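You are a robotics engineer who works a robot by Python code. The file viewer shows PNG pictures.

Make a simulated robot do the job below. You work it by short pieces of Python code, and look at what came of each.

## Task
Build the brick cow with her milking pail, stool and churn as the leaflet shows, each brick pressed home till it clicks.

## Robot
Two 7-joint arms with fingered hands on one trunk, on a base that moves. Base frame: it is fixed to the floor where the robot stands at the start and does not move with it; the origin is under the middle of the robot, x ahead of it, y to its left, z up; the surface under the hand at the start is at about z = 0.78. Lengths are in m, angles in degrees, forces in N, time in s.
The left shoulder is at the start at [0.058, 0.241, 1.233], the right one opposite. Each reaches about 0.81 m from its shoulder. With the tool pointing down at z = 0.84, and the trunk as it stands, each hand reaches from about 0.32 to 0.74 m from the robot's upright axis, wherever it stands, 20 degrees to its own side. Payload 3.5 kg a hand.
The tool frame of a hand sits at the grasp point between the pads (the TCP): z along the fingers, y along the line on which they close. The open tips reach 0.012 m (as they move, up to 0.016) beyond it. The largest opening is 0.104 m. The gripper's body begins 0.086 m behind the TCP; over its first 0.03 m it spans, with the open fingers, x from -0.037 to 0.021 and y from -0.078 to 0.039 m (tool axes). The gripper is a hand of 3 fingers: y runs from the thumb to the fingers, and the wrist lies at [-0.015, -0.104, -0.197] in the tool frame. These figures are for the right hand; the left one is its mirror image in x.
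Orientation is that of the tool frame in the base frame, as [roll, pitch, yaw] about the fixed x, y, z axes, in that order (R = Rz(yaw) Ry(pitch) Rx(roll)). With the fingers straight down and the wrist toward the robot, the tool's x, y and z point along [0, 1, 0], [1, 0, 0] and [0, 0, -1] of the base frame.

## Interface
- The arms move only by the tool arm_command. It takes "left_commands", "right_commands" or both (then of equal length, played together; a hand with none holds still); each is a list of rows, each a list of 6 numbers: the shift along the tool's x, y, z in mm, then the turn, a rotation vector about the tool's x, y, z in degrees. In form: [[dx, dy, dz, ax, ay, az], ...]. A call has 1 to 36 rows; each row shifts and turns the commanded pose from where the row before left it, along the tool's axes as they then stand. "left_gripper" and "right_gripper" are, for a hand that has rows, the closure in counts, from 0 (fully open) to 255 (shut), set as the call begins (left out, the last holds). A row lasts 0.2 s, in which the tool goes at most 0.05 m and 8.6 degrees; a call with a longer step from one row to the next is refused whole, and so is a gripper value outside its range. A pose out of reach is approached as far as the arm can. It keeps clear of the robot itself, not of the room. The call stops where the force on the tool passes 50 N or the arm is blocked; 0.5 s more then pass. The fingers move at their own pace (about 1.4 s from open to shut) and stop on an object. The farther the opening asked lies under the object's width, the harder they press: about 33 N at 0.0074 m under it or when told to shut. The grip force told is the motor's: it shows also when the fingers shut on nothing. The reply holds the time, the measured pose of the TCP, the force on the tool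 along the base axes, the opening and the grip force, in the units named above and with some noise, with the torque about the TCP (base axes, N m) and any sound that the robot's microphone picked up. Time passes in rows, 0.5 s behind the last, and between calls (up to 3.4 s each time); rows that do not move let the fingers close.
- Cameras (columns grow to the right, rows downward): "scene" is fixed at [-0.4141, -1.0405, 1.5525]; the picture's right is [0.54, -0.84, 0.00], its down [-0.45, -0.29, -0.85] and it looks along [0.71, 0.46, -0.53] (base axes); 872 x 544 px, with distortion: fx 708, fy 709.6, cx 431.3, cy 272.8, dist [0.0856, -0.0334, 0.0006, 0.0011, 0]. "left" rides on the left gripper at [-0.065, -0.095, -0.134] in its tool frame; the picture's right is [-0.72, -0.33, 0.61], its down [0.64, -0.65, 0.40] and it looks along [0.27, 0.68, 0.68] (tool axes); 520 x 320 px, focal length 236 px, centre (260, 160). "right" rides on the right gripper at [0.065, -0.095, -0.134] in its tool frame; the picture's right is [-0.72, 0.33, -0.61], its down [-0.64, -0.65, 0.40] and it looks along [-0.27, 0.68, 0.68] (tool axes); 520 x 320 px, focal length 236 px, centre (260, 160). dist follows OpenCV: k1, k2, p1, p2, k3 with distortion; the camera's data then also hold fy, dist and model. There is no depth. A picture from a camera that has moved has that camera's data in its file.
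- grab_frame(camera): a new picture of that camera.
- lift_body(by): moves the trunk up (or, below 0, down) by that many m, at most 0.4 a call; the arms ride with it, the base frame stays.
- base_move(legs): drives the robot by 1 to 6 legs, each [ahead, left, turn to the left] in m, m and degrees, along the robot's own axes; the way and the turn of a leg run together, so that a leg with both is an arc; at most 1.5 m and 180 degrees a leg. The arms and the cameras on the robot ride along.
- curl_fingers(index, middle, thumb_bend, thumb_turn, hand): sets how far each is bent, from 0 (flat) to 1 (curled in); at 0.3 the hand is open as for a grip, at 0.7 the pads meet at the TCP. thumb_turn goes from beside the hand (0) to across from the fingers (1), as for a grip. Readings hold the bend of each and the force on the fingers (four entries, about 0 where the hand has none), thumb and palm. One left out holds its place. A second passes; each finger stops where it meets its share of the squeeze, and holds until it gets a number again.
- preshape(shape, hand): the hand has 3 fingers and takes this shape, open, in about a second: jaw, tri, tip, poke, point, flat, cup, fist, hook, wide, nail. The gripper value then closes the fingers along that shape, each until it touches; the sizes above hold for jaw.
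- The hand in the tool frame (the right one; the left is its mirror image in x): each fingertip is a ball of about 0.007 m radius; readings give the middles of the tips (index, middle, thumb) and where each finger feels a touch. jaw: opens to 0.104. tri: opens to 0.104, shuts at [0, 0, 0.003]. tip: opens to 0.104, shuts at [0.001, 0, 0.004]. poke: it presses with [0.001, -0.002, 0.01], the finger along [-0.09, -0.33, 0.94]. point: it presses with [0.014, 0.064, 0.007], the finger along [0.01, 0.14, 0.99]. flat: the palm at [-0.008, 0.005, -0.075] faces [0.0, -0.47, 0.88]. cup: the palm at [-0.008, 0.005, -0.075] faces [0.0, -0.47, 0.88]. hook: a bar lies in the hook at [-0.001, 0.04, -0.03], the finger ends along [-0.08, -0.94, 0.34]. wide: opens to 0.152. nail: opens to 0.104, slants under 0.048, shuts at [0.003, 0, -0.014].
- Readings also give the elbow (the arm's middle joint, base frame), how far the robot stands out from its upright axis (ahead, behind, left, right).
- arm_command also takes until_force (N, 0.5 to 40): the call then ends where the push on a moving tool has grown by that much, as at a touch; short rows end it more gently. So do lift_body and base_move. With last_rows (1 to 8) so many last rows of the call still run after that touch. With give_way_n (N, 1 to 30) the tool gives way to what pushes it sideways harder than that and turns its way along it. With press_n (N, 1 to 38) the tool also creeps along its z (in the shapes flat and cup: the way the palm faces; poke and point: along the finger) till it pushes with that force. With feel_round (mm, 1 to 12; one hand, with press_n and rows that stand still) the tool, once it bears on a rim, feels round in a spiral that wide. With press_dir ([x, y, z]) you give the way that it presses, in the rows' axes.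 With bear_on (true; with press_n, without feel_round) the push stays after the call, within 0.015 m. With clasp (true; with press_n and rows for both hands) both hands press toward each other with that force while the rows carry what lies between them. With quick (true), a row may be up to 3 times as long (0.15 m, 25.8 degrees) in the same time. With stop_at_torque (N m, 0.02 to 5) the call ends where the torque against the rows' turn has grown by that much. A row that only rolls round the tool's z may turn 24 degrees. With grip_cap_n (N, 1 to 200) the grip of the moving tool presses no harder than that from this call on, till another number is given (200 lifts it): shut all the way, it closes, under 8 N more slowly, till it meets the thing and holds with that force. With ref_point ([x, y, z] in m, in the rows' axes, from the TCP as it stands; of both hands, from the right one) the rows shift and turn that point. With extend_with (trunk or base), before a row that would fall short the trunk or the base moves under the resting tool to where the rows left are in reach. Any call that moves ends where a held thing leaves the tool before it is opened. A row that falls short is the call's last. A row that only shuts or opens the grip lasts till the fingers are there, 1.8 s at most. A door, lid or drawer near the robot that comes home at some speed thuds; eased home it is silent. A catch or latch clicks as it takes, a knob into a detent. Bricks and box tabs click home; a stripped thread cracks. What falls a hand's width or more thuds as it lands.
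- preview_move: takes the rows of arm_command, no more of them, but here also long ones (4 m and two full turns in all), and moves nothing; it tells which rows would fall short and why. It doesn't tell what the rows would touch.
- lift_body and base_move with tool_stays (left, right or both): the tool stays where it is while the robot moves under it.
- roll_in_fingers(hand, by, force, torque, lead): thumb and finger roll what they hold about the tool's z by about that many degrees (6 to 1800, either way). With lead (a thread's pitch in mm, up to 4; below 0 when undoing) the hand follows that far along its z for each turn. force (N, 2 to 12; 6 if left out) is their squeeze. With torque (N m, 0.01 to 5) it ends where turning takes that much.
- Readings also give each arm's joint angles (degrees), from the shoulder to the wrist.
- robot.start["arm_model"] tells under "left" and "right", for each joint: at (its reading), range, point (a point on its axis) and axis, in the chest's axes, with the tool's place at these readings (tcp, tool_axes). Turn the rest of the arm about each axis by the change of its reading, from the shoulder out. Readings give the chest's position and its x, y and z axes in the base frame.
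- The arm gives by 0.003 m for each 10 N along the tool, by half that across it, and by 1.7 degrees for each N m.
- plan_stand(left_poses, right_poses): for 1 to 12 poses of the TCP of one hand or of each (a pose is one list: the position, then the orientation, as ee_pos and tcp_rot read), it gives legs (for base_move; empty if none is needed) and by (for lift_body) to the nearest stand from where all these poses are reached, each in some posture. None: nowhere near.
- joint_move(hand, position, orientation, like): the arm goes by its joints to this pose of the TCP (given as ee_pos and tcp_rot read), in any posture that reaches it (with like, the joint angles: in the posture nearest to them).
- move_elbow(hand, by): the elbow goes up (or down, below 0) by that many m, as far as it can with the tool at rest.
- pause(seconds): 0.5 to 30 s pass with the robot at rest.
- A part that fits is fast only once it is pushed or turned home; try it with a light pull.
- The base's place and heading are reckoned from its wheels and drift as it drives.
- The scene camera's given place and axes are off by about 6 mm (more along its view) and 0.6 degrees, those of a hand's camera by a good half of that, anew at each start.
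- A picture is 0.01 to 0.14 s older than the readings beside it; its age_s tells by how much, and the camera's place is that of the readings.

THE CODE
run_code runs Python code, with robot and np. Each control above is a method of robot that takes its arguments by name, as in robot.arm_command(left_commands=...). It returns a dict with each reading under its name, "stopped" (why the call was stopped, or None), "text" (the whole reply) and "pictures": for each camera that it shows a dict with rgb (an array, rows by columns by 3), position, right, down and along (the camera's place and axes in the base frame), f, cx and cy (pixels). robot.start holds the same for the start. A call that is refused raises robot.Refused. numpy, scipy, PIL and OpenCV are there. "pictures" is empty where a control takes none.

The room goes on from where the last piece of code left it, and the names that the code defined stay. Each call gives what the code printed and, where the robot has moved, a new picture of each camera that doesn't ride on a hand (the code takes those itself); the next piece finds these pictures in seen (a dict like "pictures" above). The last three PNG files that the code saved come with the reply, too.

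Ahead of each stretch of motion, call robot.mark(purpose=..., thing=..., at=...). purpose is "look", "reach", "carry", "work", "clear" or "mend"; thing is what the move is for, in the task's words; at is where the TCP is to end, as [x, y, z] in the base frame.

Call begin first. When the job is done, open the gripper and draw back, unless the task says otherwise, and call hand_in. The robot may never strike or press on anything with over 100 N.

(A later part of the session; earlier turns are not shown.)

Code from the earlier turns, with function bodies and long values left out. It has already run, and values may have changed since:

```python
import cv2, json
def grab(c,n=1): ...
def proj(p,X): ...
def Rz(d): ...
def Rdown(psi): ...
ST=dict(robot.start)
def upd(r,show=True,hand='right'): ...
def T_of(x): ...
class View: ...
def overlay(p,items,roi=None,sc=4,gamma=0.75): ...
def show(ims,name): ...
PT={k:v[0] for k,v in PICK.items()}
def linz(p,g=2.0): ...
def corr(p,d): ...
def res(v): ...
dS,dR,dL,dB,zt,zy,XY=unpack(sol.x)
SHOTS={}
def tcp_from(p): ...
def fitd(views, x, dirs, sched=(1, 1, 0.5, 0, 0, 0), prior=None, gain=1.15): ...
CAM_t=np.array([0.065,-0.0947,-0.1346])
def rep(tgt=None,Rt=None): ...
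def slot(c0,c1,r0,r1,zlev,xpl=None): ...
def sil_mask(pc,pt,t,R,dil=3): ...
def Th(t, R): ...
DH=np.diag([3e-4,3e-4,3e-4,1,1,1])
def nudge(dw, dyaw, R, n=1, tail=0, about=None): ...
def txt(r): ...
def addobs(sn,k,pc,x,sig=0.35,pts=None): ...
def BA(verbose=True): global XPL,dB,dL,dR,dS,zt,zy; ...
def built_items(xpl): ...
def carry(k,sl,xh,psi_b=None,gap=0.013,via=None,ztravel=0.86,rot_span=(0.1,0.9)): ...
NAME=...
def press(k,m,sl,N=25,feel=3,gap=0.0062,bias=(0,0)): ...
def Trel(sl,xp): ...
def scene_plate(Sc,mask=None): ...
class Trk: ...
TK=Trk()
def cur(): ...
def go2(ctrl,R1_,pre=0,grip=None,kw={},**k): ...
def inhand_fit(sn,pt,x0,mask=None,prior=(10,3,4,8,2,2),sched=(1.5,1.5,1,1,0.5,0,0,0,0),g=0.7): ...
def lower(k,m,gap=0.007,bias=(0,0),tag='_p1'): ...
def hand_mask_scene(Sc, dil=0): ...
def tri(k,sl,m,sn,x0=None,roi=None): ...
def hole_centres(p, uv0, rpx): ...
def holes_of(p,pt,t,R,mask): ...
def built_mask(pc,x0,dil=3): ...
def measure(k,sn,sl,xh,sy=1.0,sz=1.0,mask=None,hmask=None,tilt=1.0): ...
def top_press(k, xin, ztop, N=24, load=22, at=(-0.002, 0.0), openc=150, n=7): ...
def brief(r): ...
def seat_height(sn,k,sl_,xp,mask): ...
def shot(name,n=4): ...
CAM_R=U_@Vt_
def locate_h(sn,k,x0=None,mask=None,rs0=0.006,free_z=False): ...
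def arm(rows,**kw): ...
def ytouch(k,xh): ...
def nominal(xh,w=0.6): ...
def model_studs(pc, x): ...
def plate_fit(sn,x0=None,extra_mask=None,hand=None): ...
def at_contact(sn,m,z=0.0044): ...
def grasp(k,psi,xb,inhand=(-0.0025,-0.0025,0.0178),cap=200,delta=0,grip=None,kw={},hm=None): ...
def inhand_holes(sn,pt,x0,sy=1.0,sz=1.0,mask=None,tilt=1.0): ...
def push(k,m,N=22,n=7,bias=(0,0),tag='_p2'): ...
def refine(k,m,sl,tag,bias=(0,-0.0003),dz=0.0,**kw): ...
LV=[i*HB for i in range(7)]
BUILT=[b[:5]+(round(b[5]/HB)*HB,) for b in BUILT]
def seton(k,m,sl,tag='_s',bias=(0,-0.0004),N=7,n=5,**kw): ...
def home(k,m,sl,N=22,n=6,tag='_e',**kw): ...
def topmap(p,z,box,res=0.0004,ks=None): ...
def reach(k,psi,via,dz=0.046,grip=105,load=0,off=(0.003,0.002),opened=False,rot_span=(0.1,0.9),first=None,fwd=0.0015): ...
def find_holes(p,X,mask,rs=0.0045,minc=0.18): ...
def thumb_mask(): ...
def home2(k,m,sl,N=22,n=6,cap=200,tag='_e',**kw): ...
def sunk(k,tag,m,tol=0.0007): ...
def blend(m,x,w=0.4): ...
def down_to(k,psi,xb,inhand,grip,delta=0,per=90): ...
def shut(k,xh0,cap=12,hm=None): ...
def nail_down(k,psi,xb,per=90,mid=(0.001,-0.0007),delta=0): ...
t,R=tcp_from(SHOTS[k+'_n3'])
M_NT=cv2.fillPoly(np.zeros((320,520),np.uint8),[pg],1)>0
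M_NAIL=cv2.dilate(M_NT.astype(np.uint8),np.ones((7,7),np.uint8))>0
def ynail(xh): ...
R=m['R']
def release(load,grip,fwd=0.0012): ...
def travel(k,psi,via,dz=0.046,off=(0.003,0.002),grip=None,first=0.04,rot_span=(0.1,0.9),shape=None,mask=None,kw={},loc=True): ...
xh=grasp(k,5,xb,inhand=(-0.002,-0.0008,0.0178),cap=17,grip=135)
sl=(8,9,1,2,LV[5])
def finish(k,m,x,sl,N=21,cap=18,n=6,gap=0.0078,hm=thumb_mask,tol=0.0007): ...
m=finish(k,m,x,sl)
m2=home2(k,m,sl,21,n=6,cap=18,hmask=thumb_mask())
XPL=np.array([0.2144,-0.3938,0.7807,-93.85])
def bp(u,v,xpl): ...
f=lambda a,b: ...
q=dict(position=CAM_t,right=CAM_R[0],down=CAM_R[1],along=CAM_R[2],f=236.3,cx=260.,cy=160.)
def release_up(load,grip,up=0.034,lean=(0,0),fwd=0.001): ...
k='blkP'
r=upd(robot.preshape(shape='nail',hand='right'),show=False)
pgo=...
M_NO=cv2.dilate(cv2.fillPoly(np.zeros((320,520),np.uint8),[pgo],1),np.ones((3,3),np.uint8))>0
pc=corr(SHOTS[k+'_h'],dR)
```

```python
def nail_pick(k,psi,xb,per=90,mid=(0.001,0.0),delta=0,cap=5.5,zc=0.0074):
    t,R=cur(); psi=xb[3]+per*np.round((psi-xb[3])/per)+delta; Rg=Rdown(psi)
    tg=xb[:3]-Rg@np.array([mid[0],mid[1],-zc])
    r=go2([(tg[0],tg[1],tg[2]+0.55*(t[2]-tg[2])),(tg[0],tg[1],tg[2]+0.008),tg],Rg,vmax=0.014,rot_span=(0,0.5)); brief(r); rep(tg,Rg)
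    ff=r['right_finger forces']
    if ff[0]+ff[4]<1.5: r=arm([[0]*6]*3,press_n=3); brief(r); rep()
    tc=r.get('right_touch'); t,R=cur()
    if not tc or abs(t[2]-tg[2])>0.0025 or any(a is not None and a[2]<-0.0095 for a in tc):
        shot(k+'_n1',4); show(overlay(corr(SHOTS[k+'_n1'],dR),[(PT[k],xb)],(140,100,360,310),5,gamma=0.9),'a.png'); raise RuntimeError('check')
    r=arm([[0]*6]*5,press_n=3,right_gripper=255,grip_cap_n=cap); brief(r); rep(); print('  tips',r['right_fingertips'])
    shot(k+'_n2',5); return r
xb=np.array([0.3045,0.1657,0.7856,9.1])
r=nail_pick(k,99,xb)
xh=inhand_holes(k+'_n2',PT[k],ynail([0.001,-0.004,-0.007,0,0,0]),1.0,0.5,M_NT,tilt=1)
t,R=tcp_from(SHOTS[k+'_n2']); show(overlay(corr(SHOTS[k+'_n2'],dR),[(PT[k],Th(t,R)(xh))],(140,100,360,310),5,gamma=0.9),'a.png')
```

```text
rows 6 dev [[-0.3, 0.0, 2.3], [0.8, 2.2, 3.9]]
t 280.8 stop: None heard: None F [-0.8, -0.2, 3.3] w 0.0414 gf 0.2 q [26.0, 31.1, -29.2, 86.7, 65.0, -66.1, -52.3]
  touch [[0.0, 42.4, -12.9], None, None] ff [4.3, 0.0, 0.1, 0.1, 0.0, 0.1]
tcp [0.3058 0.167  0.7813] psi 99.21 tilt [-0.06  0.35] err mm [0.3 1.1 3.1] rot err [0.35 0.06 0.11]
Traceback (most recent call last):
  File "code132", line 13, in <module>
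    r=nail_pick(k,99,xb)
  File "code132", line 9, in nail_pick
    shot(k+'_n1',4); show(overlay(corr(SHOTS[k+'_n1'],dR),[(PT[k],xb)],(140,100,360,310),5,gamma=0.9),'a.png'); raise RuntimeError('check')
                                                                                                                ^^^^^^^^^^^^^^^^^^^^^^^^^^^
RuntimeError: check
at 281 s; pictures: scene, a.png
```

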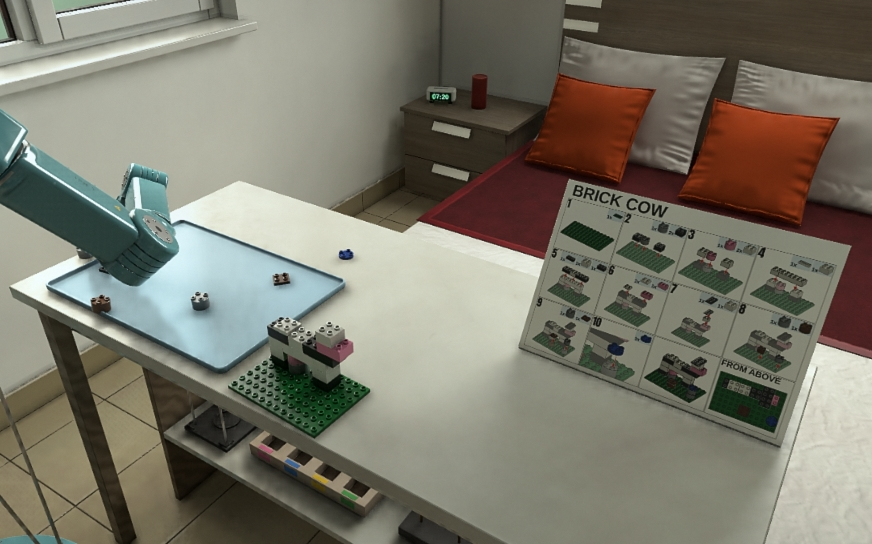

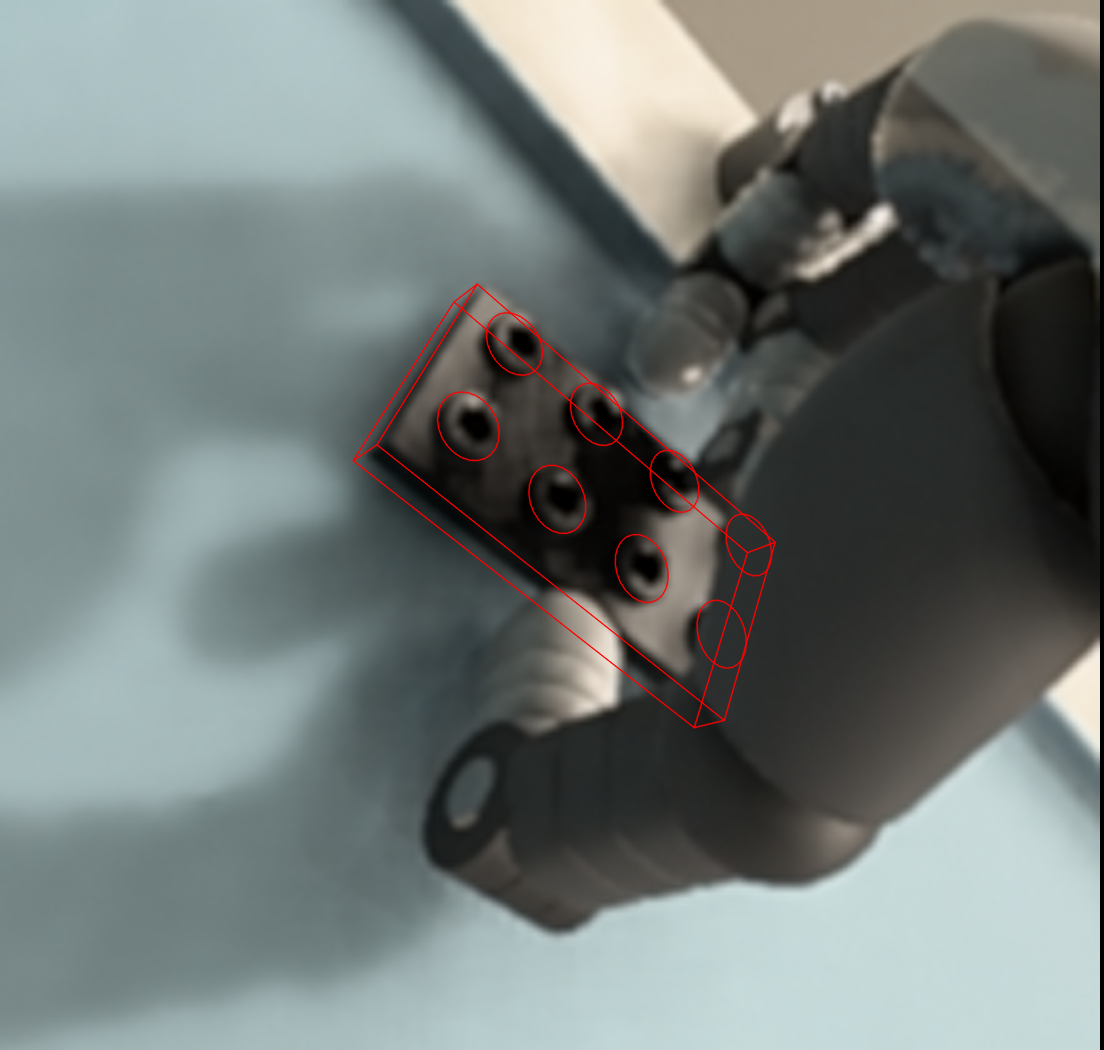

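```python
r=arm([[0,-0.5,-2,0,0,0],[0,-3.5,0,0,0,0],[0,-3,0.8,0,0,0],[0,0,1.5,0,0,0]]); brief(r); rep()
ff=r['right_finger forces']
if ff[0]+ff[4]<1.5: r=arm([[0]*6]*3,press_n=3); brief(r); rep()
shot(k+'_n1',4); xb2=locate_h(k+'_n1',k,x0=xb+[0,-0.002,0,0],mask=M_NO,rs0=0.004); t,R=cur(); print('in hand',(R.T@(xb2[:3]-t)*1000).round(1))
show(overlay(corr(SHOTS[k+'_n1'],dR),[(PT[k],xb2)],(140,100,360,310),5,gamma=0.9),'a.png')
```

```text
t 282.0 stop: None heard: None F [0.2, 0.1, 1.2] w 0.0402 gf 0.1 q [25.3, 32.1, -28.8, 87.1, 65.5, -66.1, -52.7]
  touch [[4.4, 21.9, -6.2], None, None] ff [1.3, 0.0, 0.1, 0.0, 0.0, 0.1]
tcp [0.3078 0.1587 0.7797] psi 99.11 tilt [-0.01  0.04]
t 282.8 stop: None heard: None F [0.5, 0.3, 1.3] w 0.0408 gf 0.0 q [25.3, 32.0, -28.8, 86.9, 65.6, -66.0, -52.9]
  touch [[5.3, 23.0, -7.0], None, None] ff [2.2, 0.1, 0.0, 0.0, 0.1, 0.1]
tcp [0.3072 0.1592 0.779 ] psi 99.10 tilt [-0.15  0.1 ]
blkP_n1 blkP [0.3057 0.163  0.7856 9.478 ] d [ 1.1 -3.7  0.   0.6] n 4 res [0.04 0.08 0.4  0.66]
in hand [ 0.9  4.  -6.6]
at 283 s; pictures: scene, a.png
```

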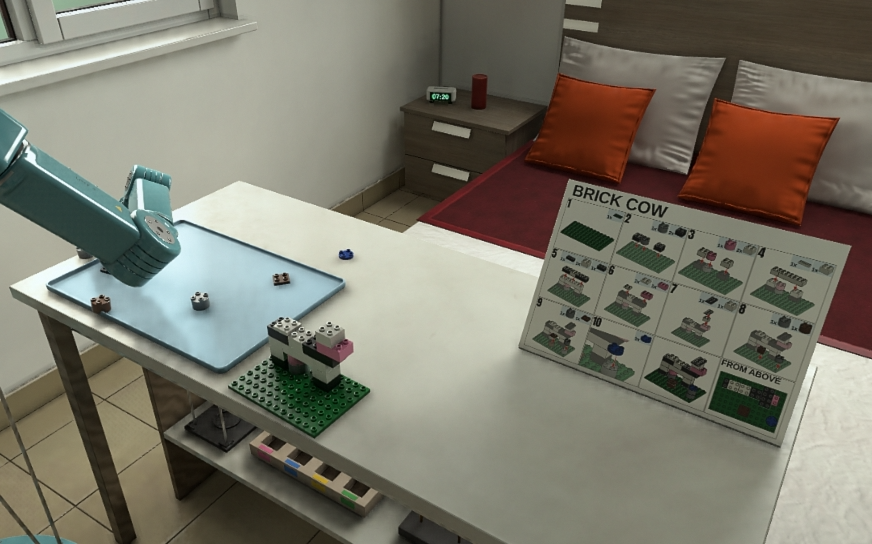

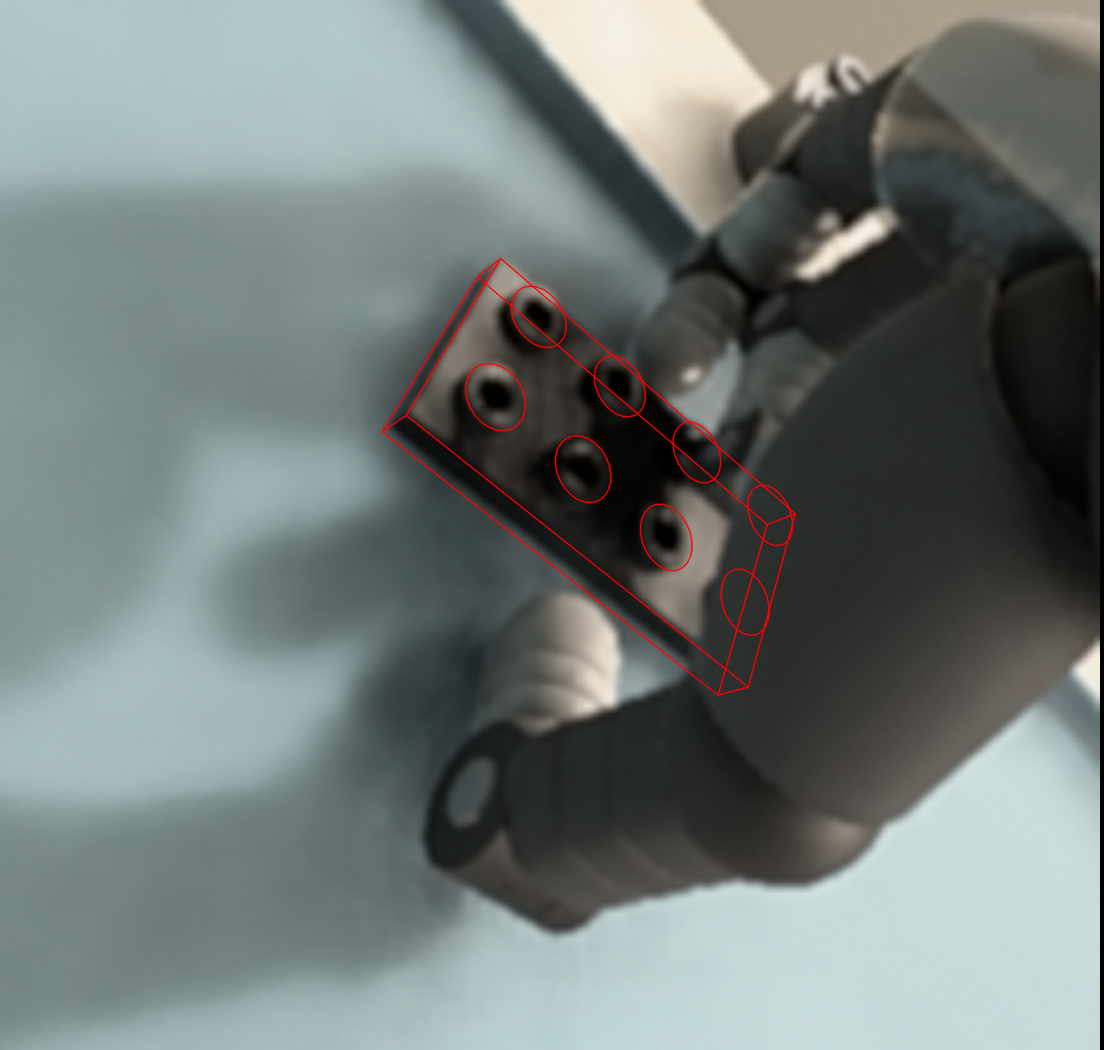

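```python
r=arm([[0]*6]*6,press_n=3.5,right_gripper=255,grip_cap_n=5.5); brief(r); rep(); print('  tips',r['right_fingertips'])
shot(k+'_n2',5)
xh=inhand_holes(k+'_n2',PT[k],ynail([0.001,-0.002,-0.007,0,0,0]),1.5,0.5,M_NT,tilt=1)
t,R=tcp_from(SHOTS[k+'_n2']); i0=overlay(corr(SHOTS[k+'_n2'],dR),[(PT[k],Th(t,R)(xh))],(140,110,330,300),5,gamma=0.8)
tc=r.get('right_touch')
if r['right_gripper_force']>3 and inhand_holes.ok:
    sl=(8,9,0,3,LV[6]) if len(LV)>6 else (8,9,0,3,6*0.0193)
    robot.mark(purpose='carry',thing=NAME[k],at=[float(v) for v in slot(*sl)+[0,0,-0.006]])
    r=arm([[0,0,-4,0,0,0],[0,0,-8,0,0,0],[0,0,-8,0,0,0]]); brief(r); print('  tips',r['right_fingertips']); rep()
    shot(k+'_n3',6); x0=ynail(xh); x0[2]+=0.0015
    xh=inhand_holes(k+'_n3',PT[k],x0,0.5,2.0,M_NT,tilt=6)
    t,R=tcp_from(SHOTS[k+'_n3']); show([i0,overlay(corr(SHOTS[k+'_n3'],dR),[(PT[k],Th(t,R)(xh))],(140,110,330,300),5,gamma=0.8)],'a.png')
else: show(i0,'a.png')
```

```text
t 285.0 stop: None heard: None F [1.3, -0.1, 2.2] w 0.0269 gf 5.7 q [25.4, 32.0, -28.8, 87.0, 65.4, -66.0, -52.7]
  touch [[0.7, 16.1, -10.5], None, [-0.4, -15.9, -11.3]] ff [6.7, 0.1, 0.1, 0.0, 5.6, 0.0]
tcp [0.3073 0.1595 0.779 ] psi 99.09 tilt [-0.07  0.03]
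  tips [[0.0031, 0.0204, -0.0143], [-0.0085, -0.0024, -0.0562], [0.0027, -0.0223, -0.0153]]
blkP_n2 in hand [ 1.6  -0.56 -6.41 -2.07 -0.42  0.07] n 4 res [0.52 0.05 0.44 0.12]
t 286.0 stop: None heard: None F [0.7, -1.1, 0.5] w 0.0267 gf 5.1 q [25.7, 33.3, -28.2, 90.6, 65.7, -68.1, -49.9]
  touch [[0.7, 14.7, -9.9], None, [-0.1, -16.2, -8.5]] ff [4.5, 0.0, 0.1, 0.0, 4.4, 0.1]
  tips [[0.0031, 0.0204, -0.0143], [-0.0091, -0.0032, -0.057], [0.0027, -0.0223, -0.0153]]
tcp [0.3073 0.1586 0.7986] psi 99.08 tilt [-0.11  0.05]
blkP_n3 in hand [  3.41  -1.17  -3.7   -3.34  -3.45 -15.53] n 3 res [0.21 0.08 0.21]
at 286 s; pictures: scene, a.png
```

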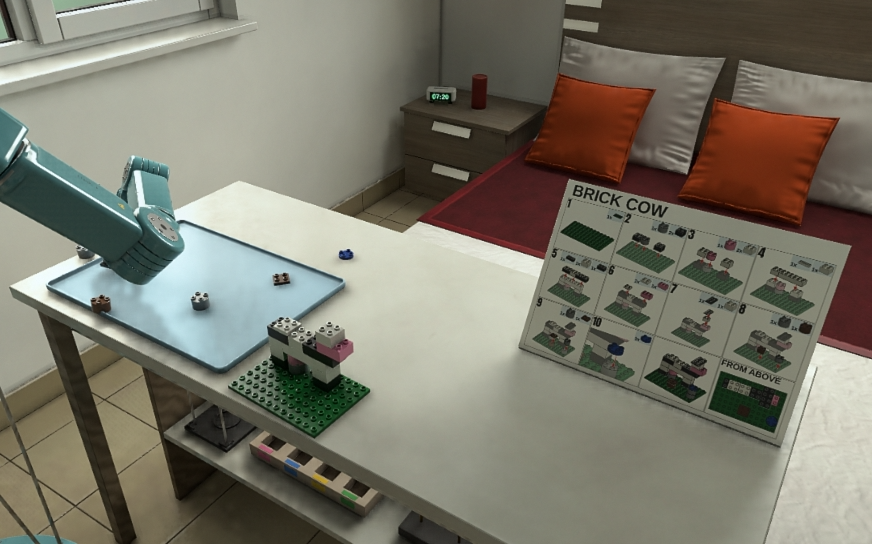

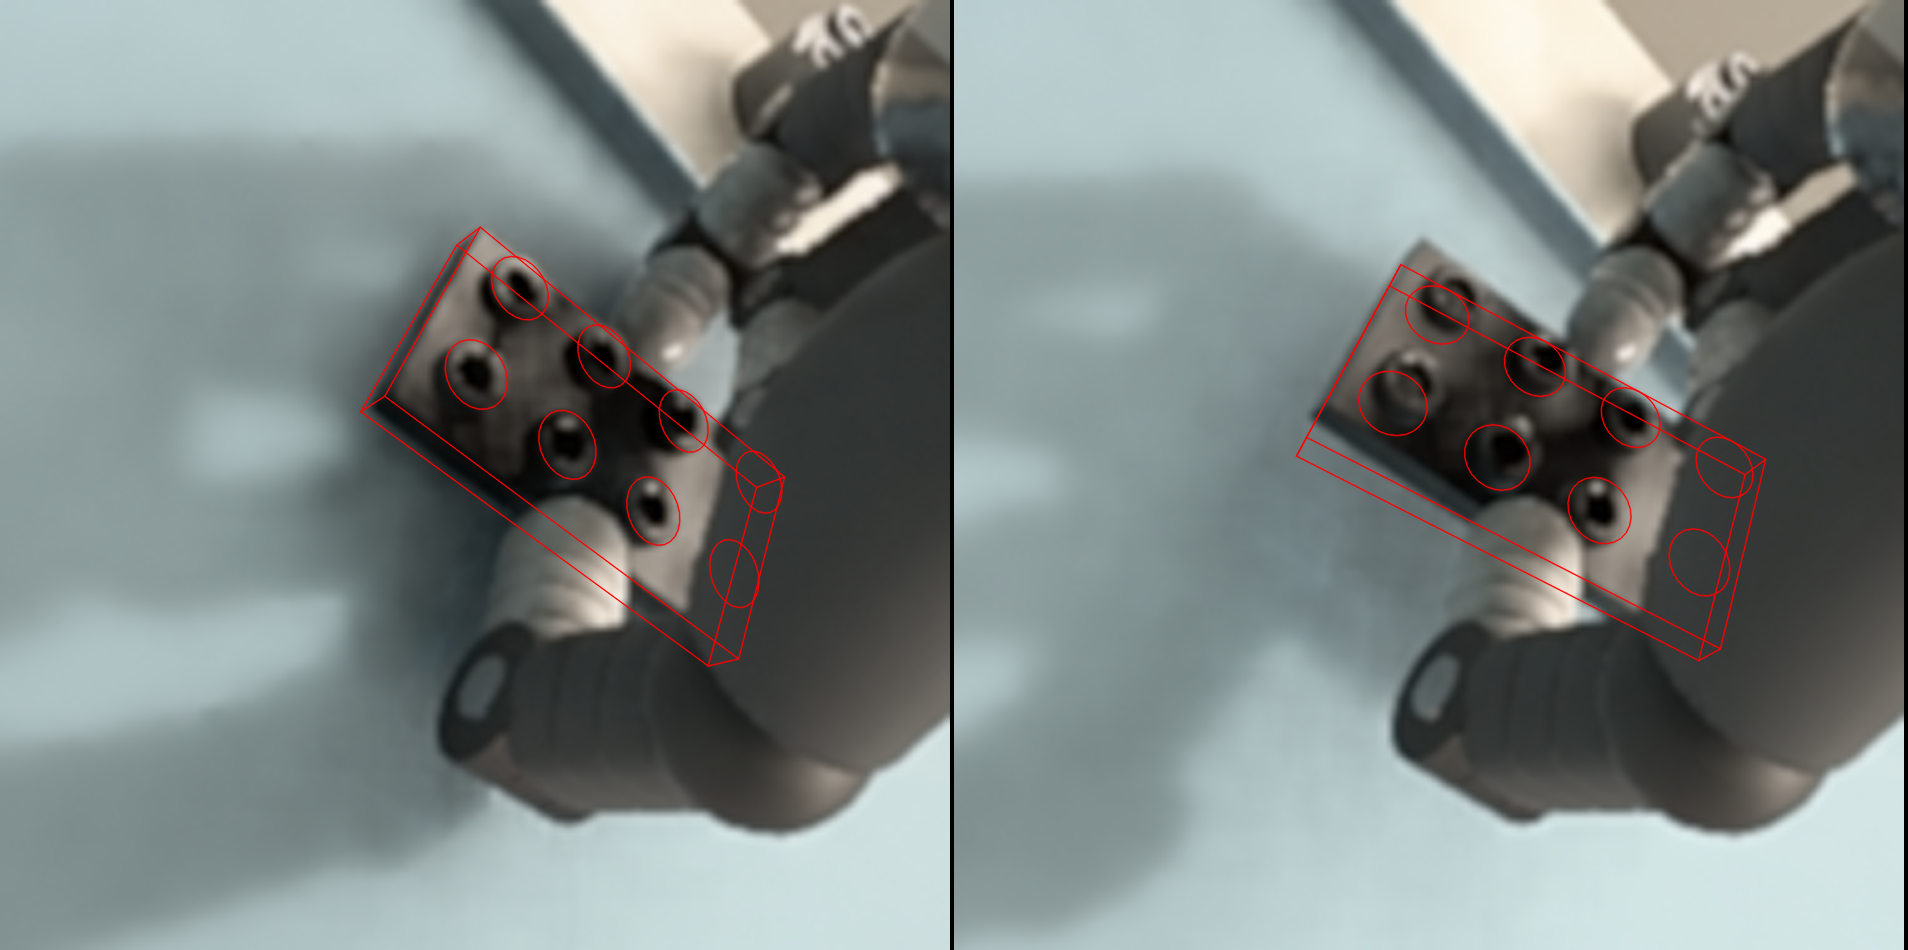

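```python
print(DH)
def inhand_edges(sn,k,x0,mask,prior=[20,1,3,10,8,8]):
    p=SHOTS[sn]; t,R=tcp_from(p); V=View(linz(corr(p,dR),0.6),PT[k],x0,blur=0.9,mask=mask,Tf=Th(t,R))
    x=fitd([V],x0,DH,sched=(2,2,1,1,0.5,0,0,0,0),prior=prior); print(sn,'edges',(x*[1e3,1e3,1e3,1,1,1]).round(1),round(V.q,2)); return x
xe=inhand_edges(k+'_n3',k,np.array([0.002,-0.0007,-0.005,-2,0,-5]),M_NAIL)
t,R=tcp_from(SHOTS[k+'_n3']); show([overlay(corr(SHOTS[k+'_n3'],dR),[(PT[k],Th(t,R)(xe))],(140,110,330,300),5,gamma=0.55),overlay(corr(SHOTS[k+'_n3'],dR),[],(140,110,330,300),5,gamma=0.55)],'a.png')
```

```text
[[0.0003 0.     0.     0.     0.     0.    ]
 [0.     0.0003 0.     0.     0.     0.    ]
 [0.     0.     0.0003 0.     0.     0.    ]
 [0.     0.     0.     1.     0.     0.    ]
 [0.     0.     0.     0.     1.     0.    ]
 [0.     0.     0.     0.     0.     1.    ]]
blkP_n3 edges [ 2.4 -0.6 -5.1 -1.  -1.3 -4.9] 0.67
at 286 s; pictures: a.png
```

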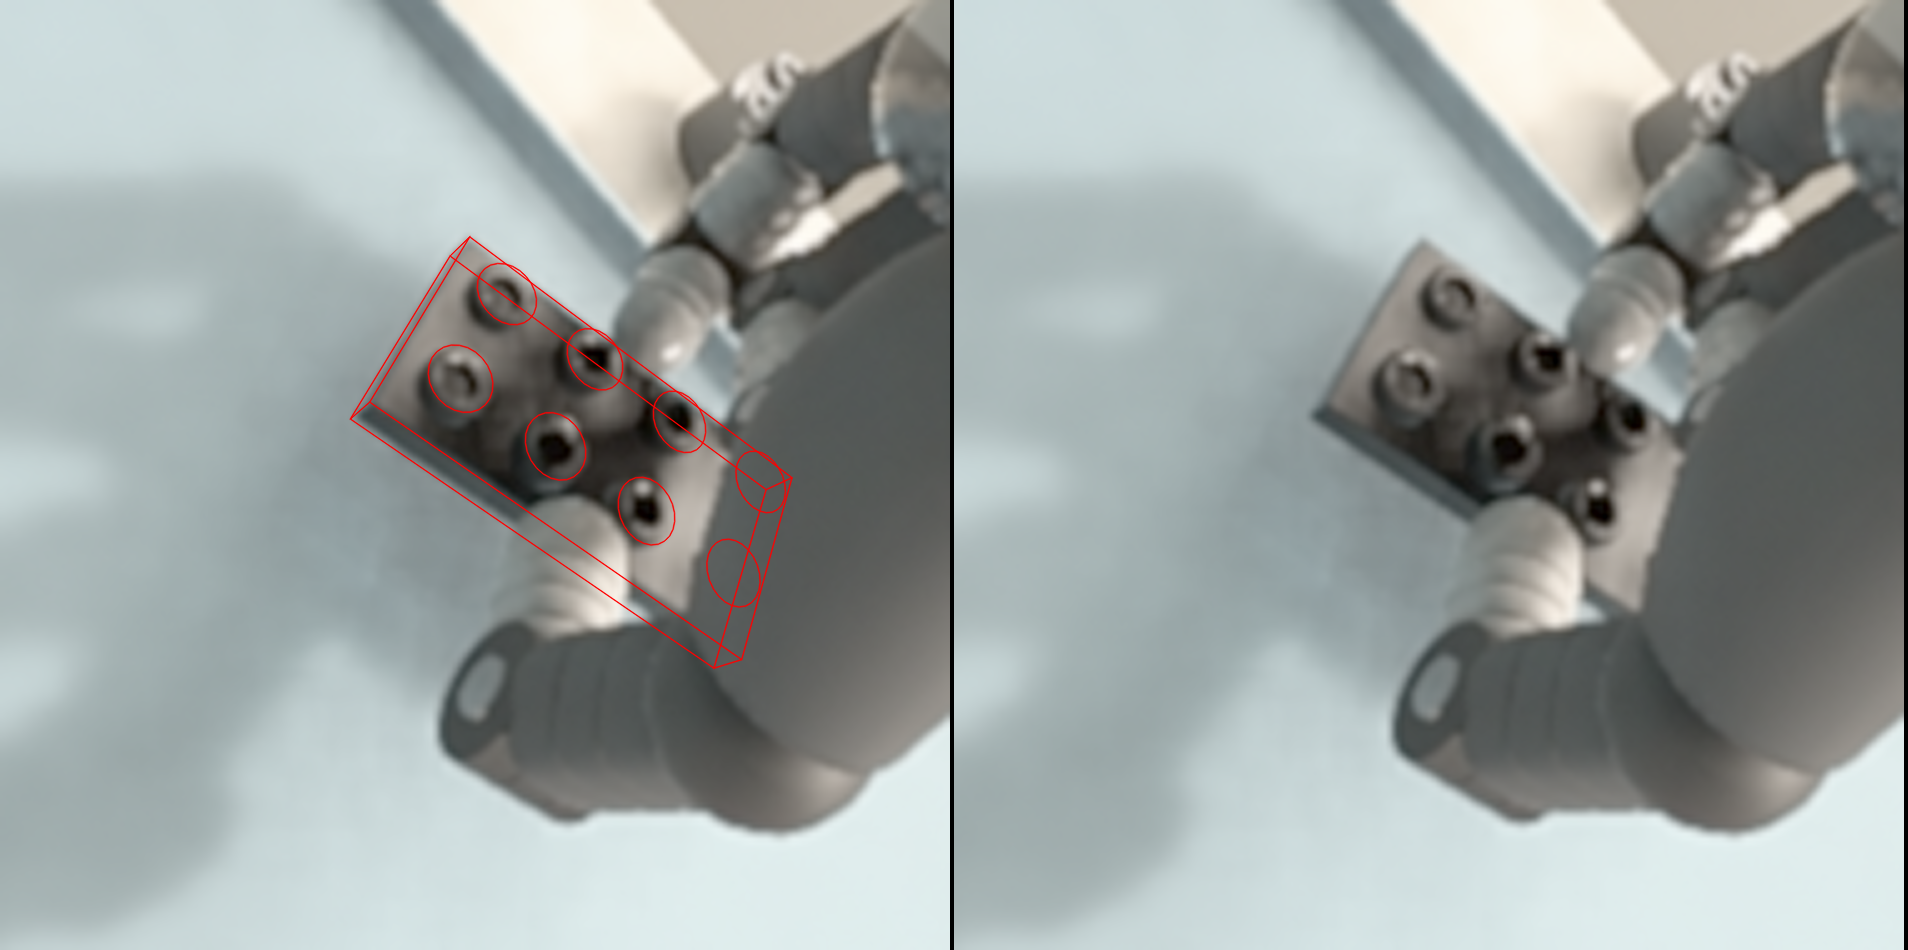

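```python
xh=np.array([0.001,-0.0008,-0.0045,-1.5,0,0])
carry(k,sl,xh,psi_b=XPL[3]+180,gap=0.016,via=[(0.30,0.09,0.865),(0.28,-0.15,0.925),(0.254,-0.39,0.942)])
def measure_e(k,sn,sl,x0,prior=[20,1,4,10,8,8]):
    p=SHOTS[sn]; pc=corr(p,dR); t,R=tcp_from(p); f=Th(t,R)
    xh2=inhand_edges(sn,k,x0,M_NAIL,prior)
    xp=plate_fit(sn,extra_mask=sil_mask(pc,PT[k],*f(xh2)),hand=M_NAIL)
    s=slot(*sl,xp); tb,Rb=f(xh2)
    dy=(np.degrees(np.arctan2(Rb[1,0],Rb[0,0]))-xp[3]+45)%90-45
    print('brick-slot mm',((tb-s)*1000).round(1),'yaw',round(dy,1),'normal',np.degrees(Rb[:2,2]).round(1),'slot in hand',(R.T@(s-t)*1000).round(1))
    c0,c1,r0,r1,_=sl; roi=(140,110,330,300); sc=5
    im=overlay(pc,[(a,b,(0,255,255)) for a,b in built_items(xp)[-6:]]+[(PT[k],(s,T_of(xp)[1]@Rz(0 if c1-c0>=r1-r0 else 90)),(255,255,0)),(PT[k],(tb,Rb))],roi,sc,gamma=0.6)
    for u,v in plate_fit.h[1]: cv2.drawMarker(im,(int((u-roi[0]+.5)*sc),int((v-roi[1]+.5)*sc)),(255,0,255),cv2.MARKER_CROSS,8)
    return dict(xh=xh2,xp=xp,d=tb-s,dy=dy,R=R,im=im,t=t,Rb=Rb)
def tri2(k,sl,m,sn,mask=None,prior=[20,20,20,10,8,8]):
    Sc=corr(grab('scene',8),dS); hm,_=hand_mask_scene(Sc,2); xs=scene_plate(Sc,hm); hm,_=hand_mask_scene(Sc,0)
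    f1=Trel(sl,xs); f2=Trel(sl,m['xp']); Rp=f2(np.zeros(6))[1]
    n=Rp.T@m['Rb'][:,2] if 'Rb' in m else np.array([0,0,1.]); x0=np.r_[Rp.T@m['d'],m['dy'],-np.degrees(n[1]),np.degrees(n[0])]
    V1=View(linz(Sc,0.7),PT[k],x0,blur=0.6,mask=hm,Tf=f1); V2=View(linz(corr(SHOTS[sn],dR),0.6),PT[k],x0,blur=0.9,mask=M_NAIL if mask is None else mask,Tf=f2)
    x=fitd([V1,V2],x0,DH,sched=(1,1,0.5,0,0,0,0,0),prior=prior); tb,Rb=f2(x); d=Rp@x[:3]
    print('tri world d',(d*1000).round(1),'yaw',round(x[3],1),'normal',np.degrees(Rb[:2,2]).round(1),'q',round(V1.q,2),round(V2.q,2))
    u,v=proj(Sc,f1(x)[0])[0].astype(int)
    return dict(d=d,dy=x[3],Rb=Rb,x=x),overlay(Sc,[(PT[k],f1(np.zeros(6)),(255,255,0)),(PT[k],f1(x))],(u-40,v-45,u+40,v+35),11,gamma=0.6),overlay(Sc,[],(u-40,v-45,u+40,v+35),11,gamma=0.6)
x0=ynail(xe); x0[2]+=0.001; x0[5]-=3
m=measure_e(k,k+'_p0',sl,x0); x,i1,i2=tri2(k,sl,m,k+'_p0'); show([m['im'],i1],'a.png')
```

```text
rows 20 dev [[-0.6, -1.6, -3.4], [1.1, -1.3, -2.2]]
t 290.1 stop: None heard: None F [0.3, 1.0, 0.0] w 0.0267 gf 5.4 q [-42.1, 59.7, 64.8, 47.1, 99.2, -105.0, -119.4]
  touch [[0.2, 16.3, -9.3], None, [-0.6, -15.7, -8.3]] ff [5.1, 0.0, 0.0, 0.1, 5.2, 0.1]
tcp [ 0.2444 -0.4446  0.91  ] psi 84.78 tilt [0.05 0.23] err mm [ 0.3 -1.4 -2.8] rot err [ 0.23 -0.05  0.13]
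blkP_p0 edges [  3.4   0.3  -3.3   0.7   0.1 -11.8] 0.69
blkP_p0 plate [  0.2156  -0.3948   0.779  -94.0115  -0.0992  -1.8998] n 70 (on bricks 4, res 0.92) med px 0.51 out 18
brick-slot mm [-0.5 -3.5 12.6] yaw -1.9 normal [-11.7   1. ] slot in hand [0.1 3.7 9. ]
scene plate [  0.2143  -0.3944   0.7807 -94.0998] 0.77
tri world d [-0.7 -3.5 12.8] yaw -2.3 normal [-11.9   1.4] q 0.33 0.7
at 290 s; pictures: scene, a.png
```

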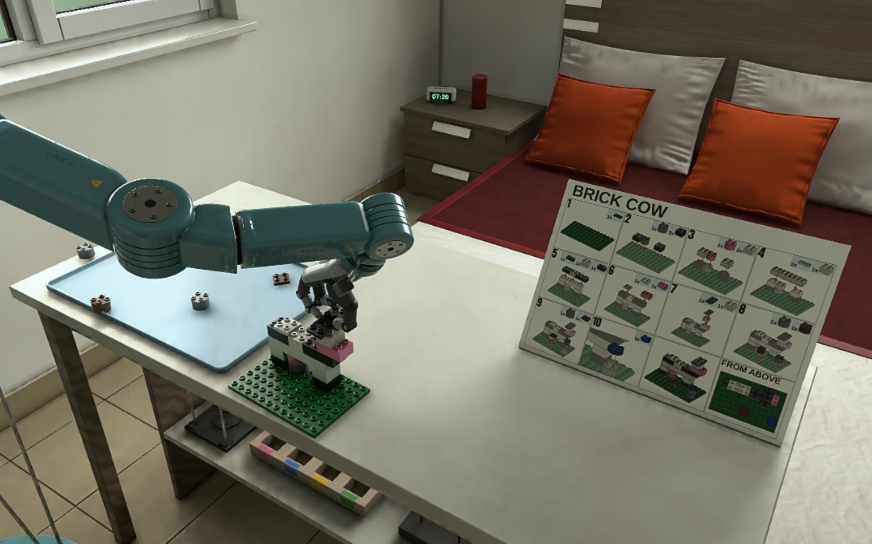

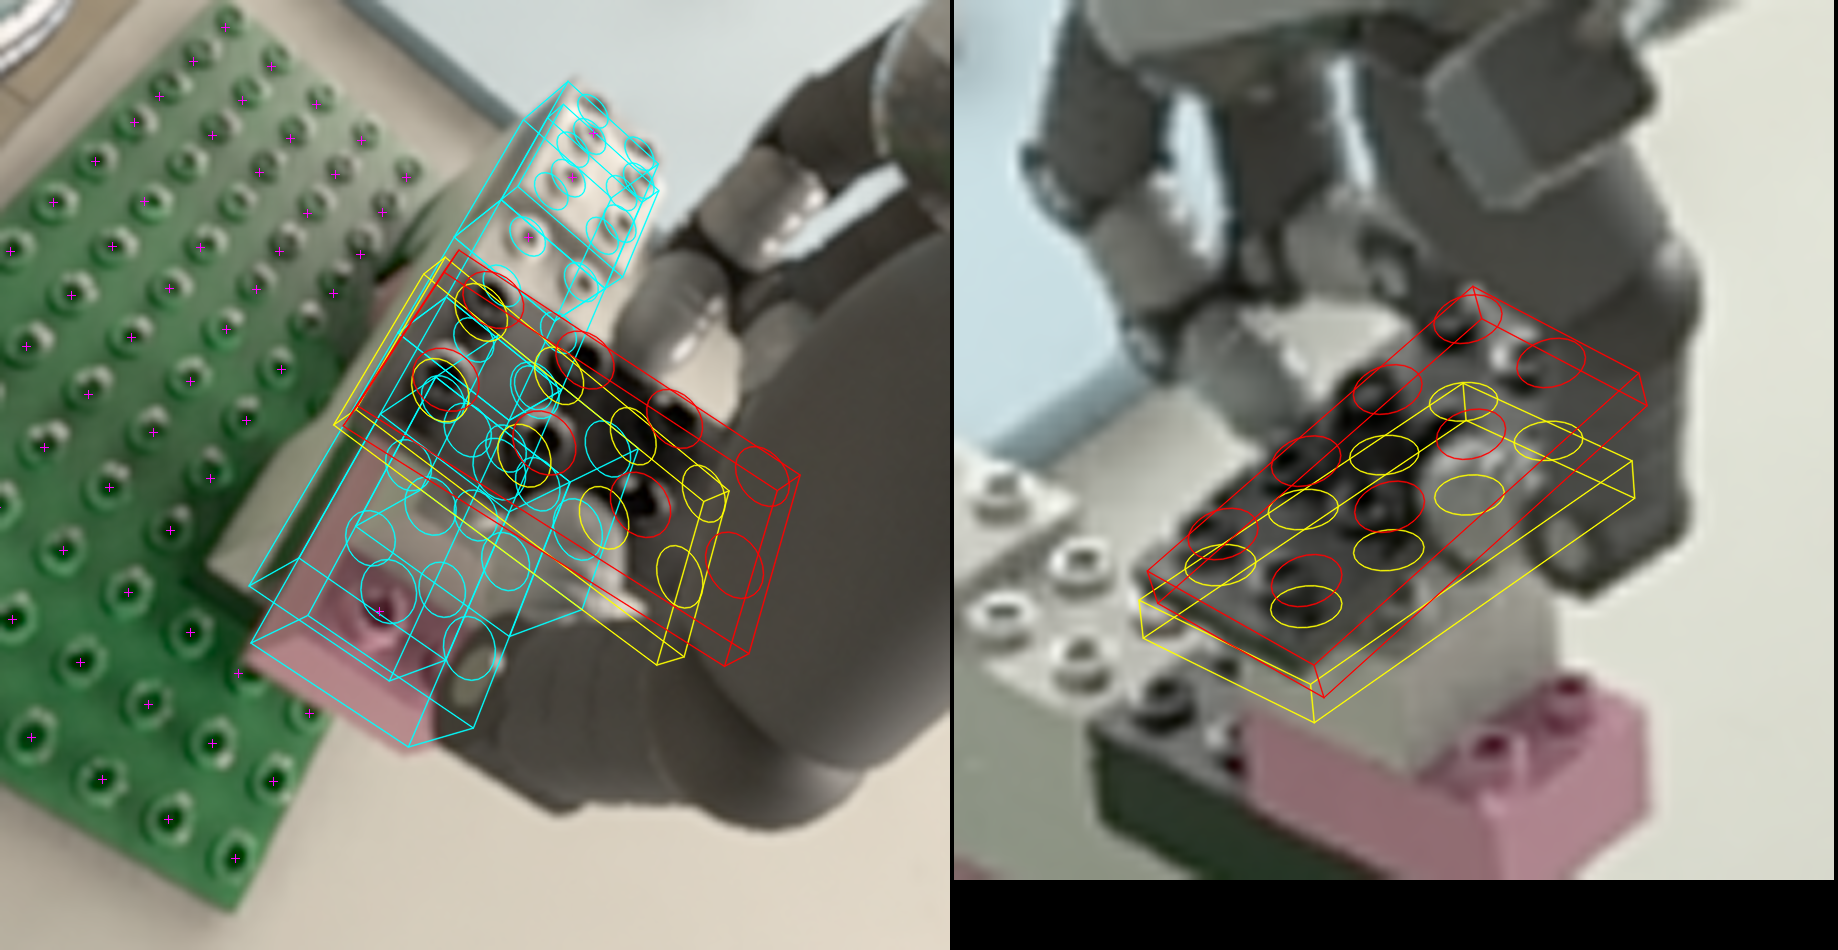

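```python
sn=k+'_p0'; pc=corr(SHOTS[sn],dR); x=np.r_[XPL,0,0]
Ls=model_studs(pc,x); t,R=T_of(x); U=proj(pc,Ls@R.T+t)
roi=(60,90,300,320); sc=7
im=overlay(pc,[],roi,sc,gamma=0.7)
for u,v in U: cv2.circle(im,(int((u-roi[0]+.5)*sc),int((v-roi[1]+.5)*sc)),3,(255,0,0),-1)
for u,v in plate_fit.h[1]: cv2.drawMarker(im,(int((u-roi[0]+.5)*sc),int((v-roi[1]+.5)*sc)),(255,255,0),cv2.MARKER_CROSS,8)
show(im,'a.png')
```

```text
at 290 s; pictures: a.png
```

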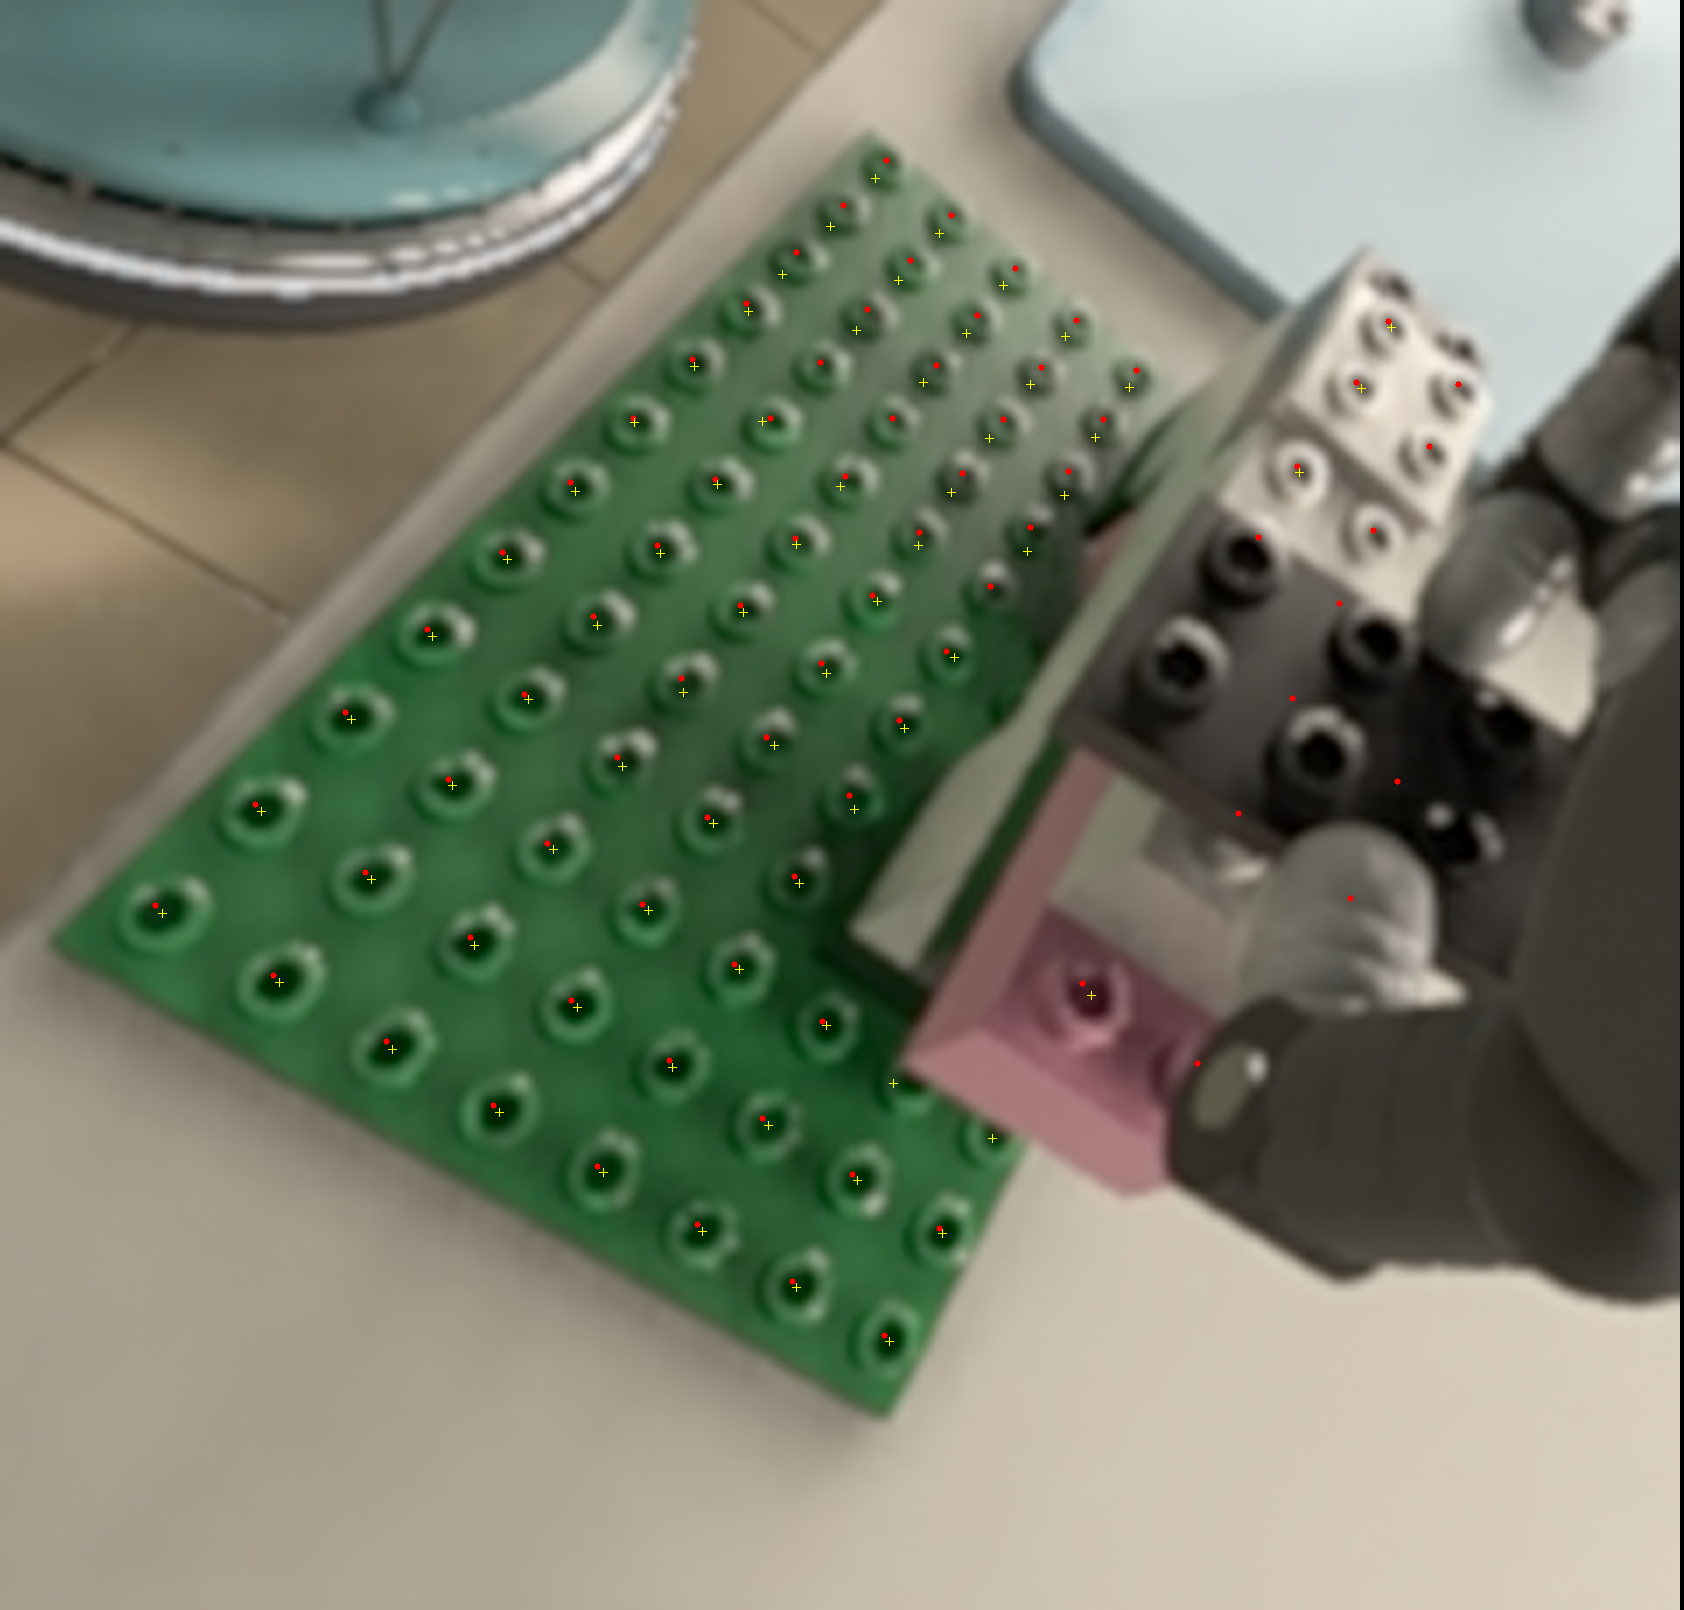

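```python
_ms=model_studs
def model_studs(pc,x):
    Ls=_ms(pc,x); return Ls[KEEP(Ls)]
KEEP=lambda Ls:(Ls[:,2]>0.015)|(Ls[:,0]>-0.012)
m=measure_e(k,k+'_p0',sl,m['xh']); x,i1,i2=tri2(k,sl,m,k+'_p0'); show([m['im'],i1],'a.png'); print(plate_fit.h[2].round(1))
```

```text
blkP_p0 edges [  3.4   0.3  -3.3   0.9   0.3 -12. ] 0.69
blkP_p0 plate [  0.2155  -0.3942   0.7806 -93.8131  -0.0315  -0.007 ] n 46 (on bricks 4, res 0.32) med px 0.21 out 2
brick-slot mm [-0.1 -0.1 12.5] yaw -2.3 normal [-11.9   1.1] slot in hand [0.2 0.3 8.9]
scene plate [  0.2143  -0.3945   0.7807 -94.0987] 0.77
tri world d [-0.3 -0.1 12.6] yaw -2.5 normal [-12.2   1.5] q 0.54 0.7
[0.5 0.5 0.3 0.2 0.6 0.3 0.5 0.4 0.4 0.4 0.1 0.6 1.4 0.6 1.2 0.  0.2 0.4 0.3 0.1 0.1 0.2 0.2 0.1 0.2 0.4 0.1 0.1 0.2 0.  0.2 0.2 0.1 0.3 0.  0.1 0.  0.1 0.1
 0.1 0.2 0.1 0.4 0.4 0.2 0.3]
at 290 s; pictures: a.png
```

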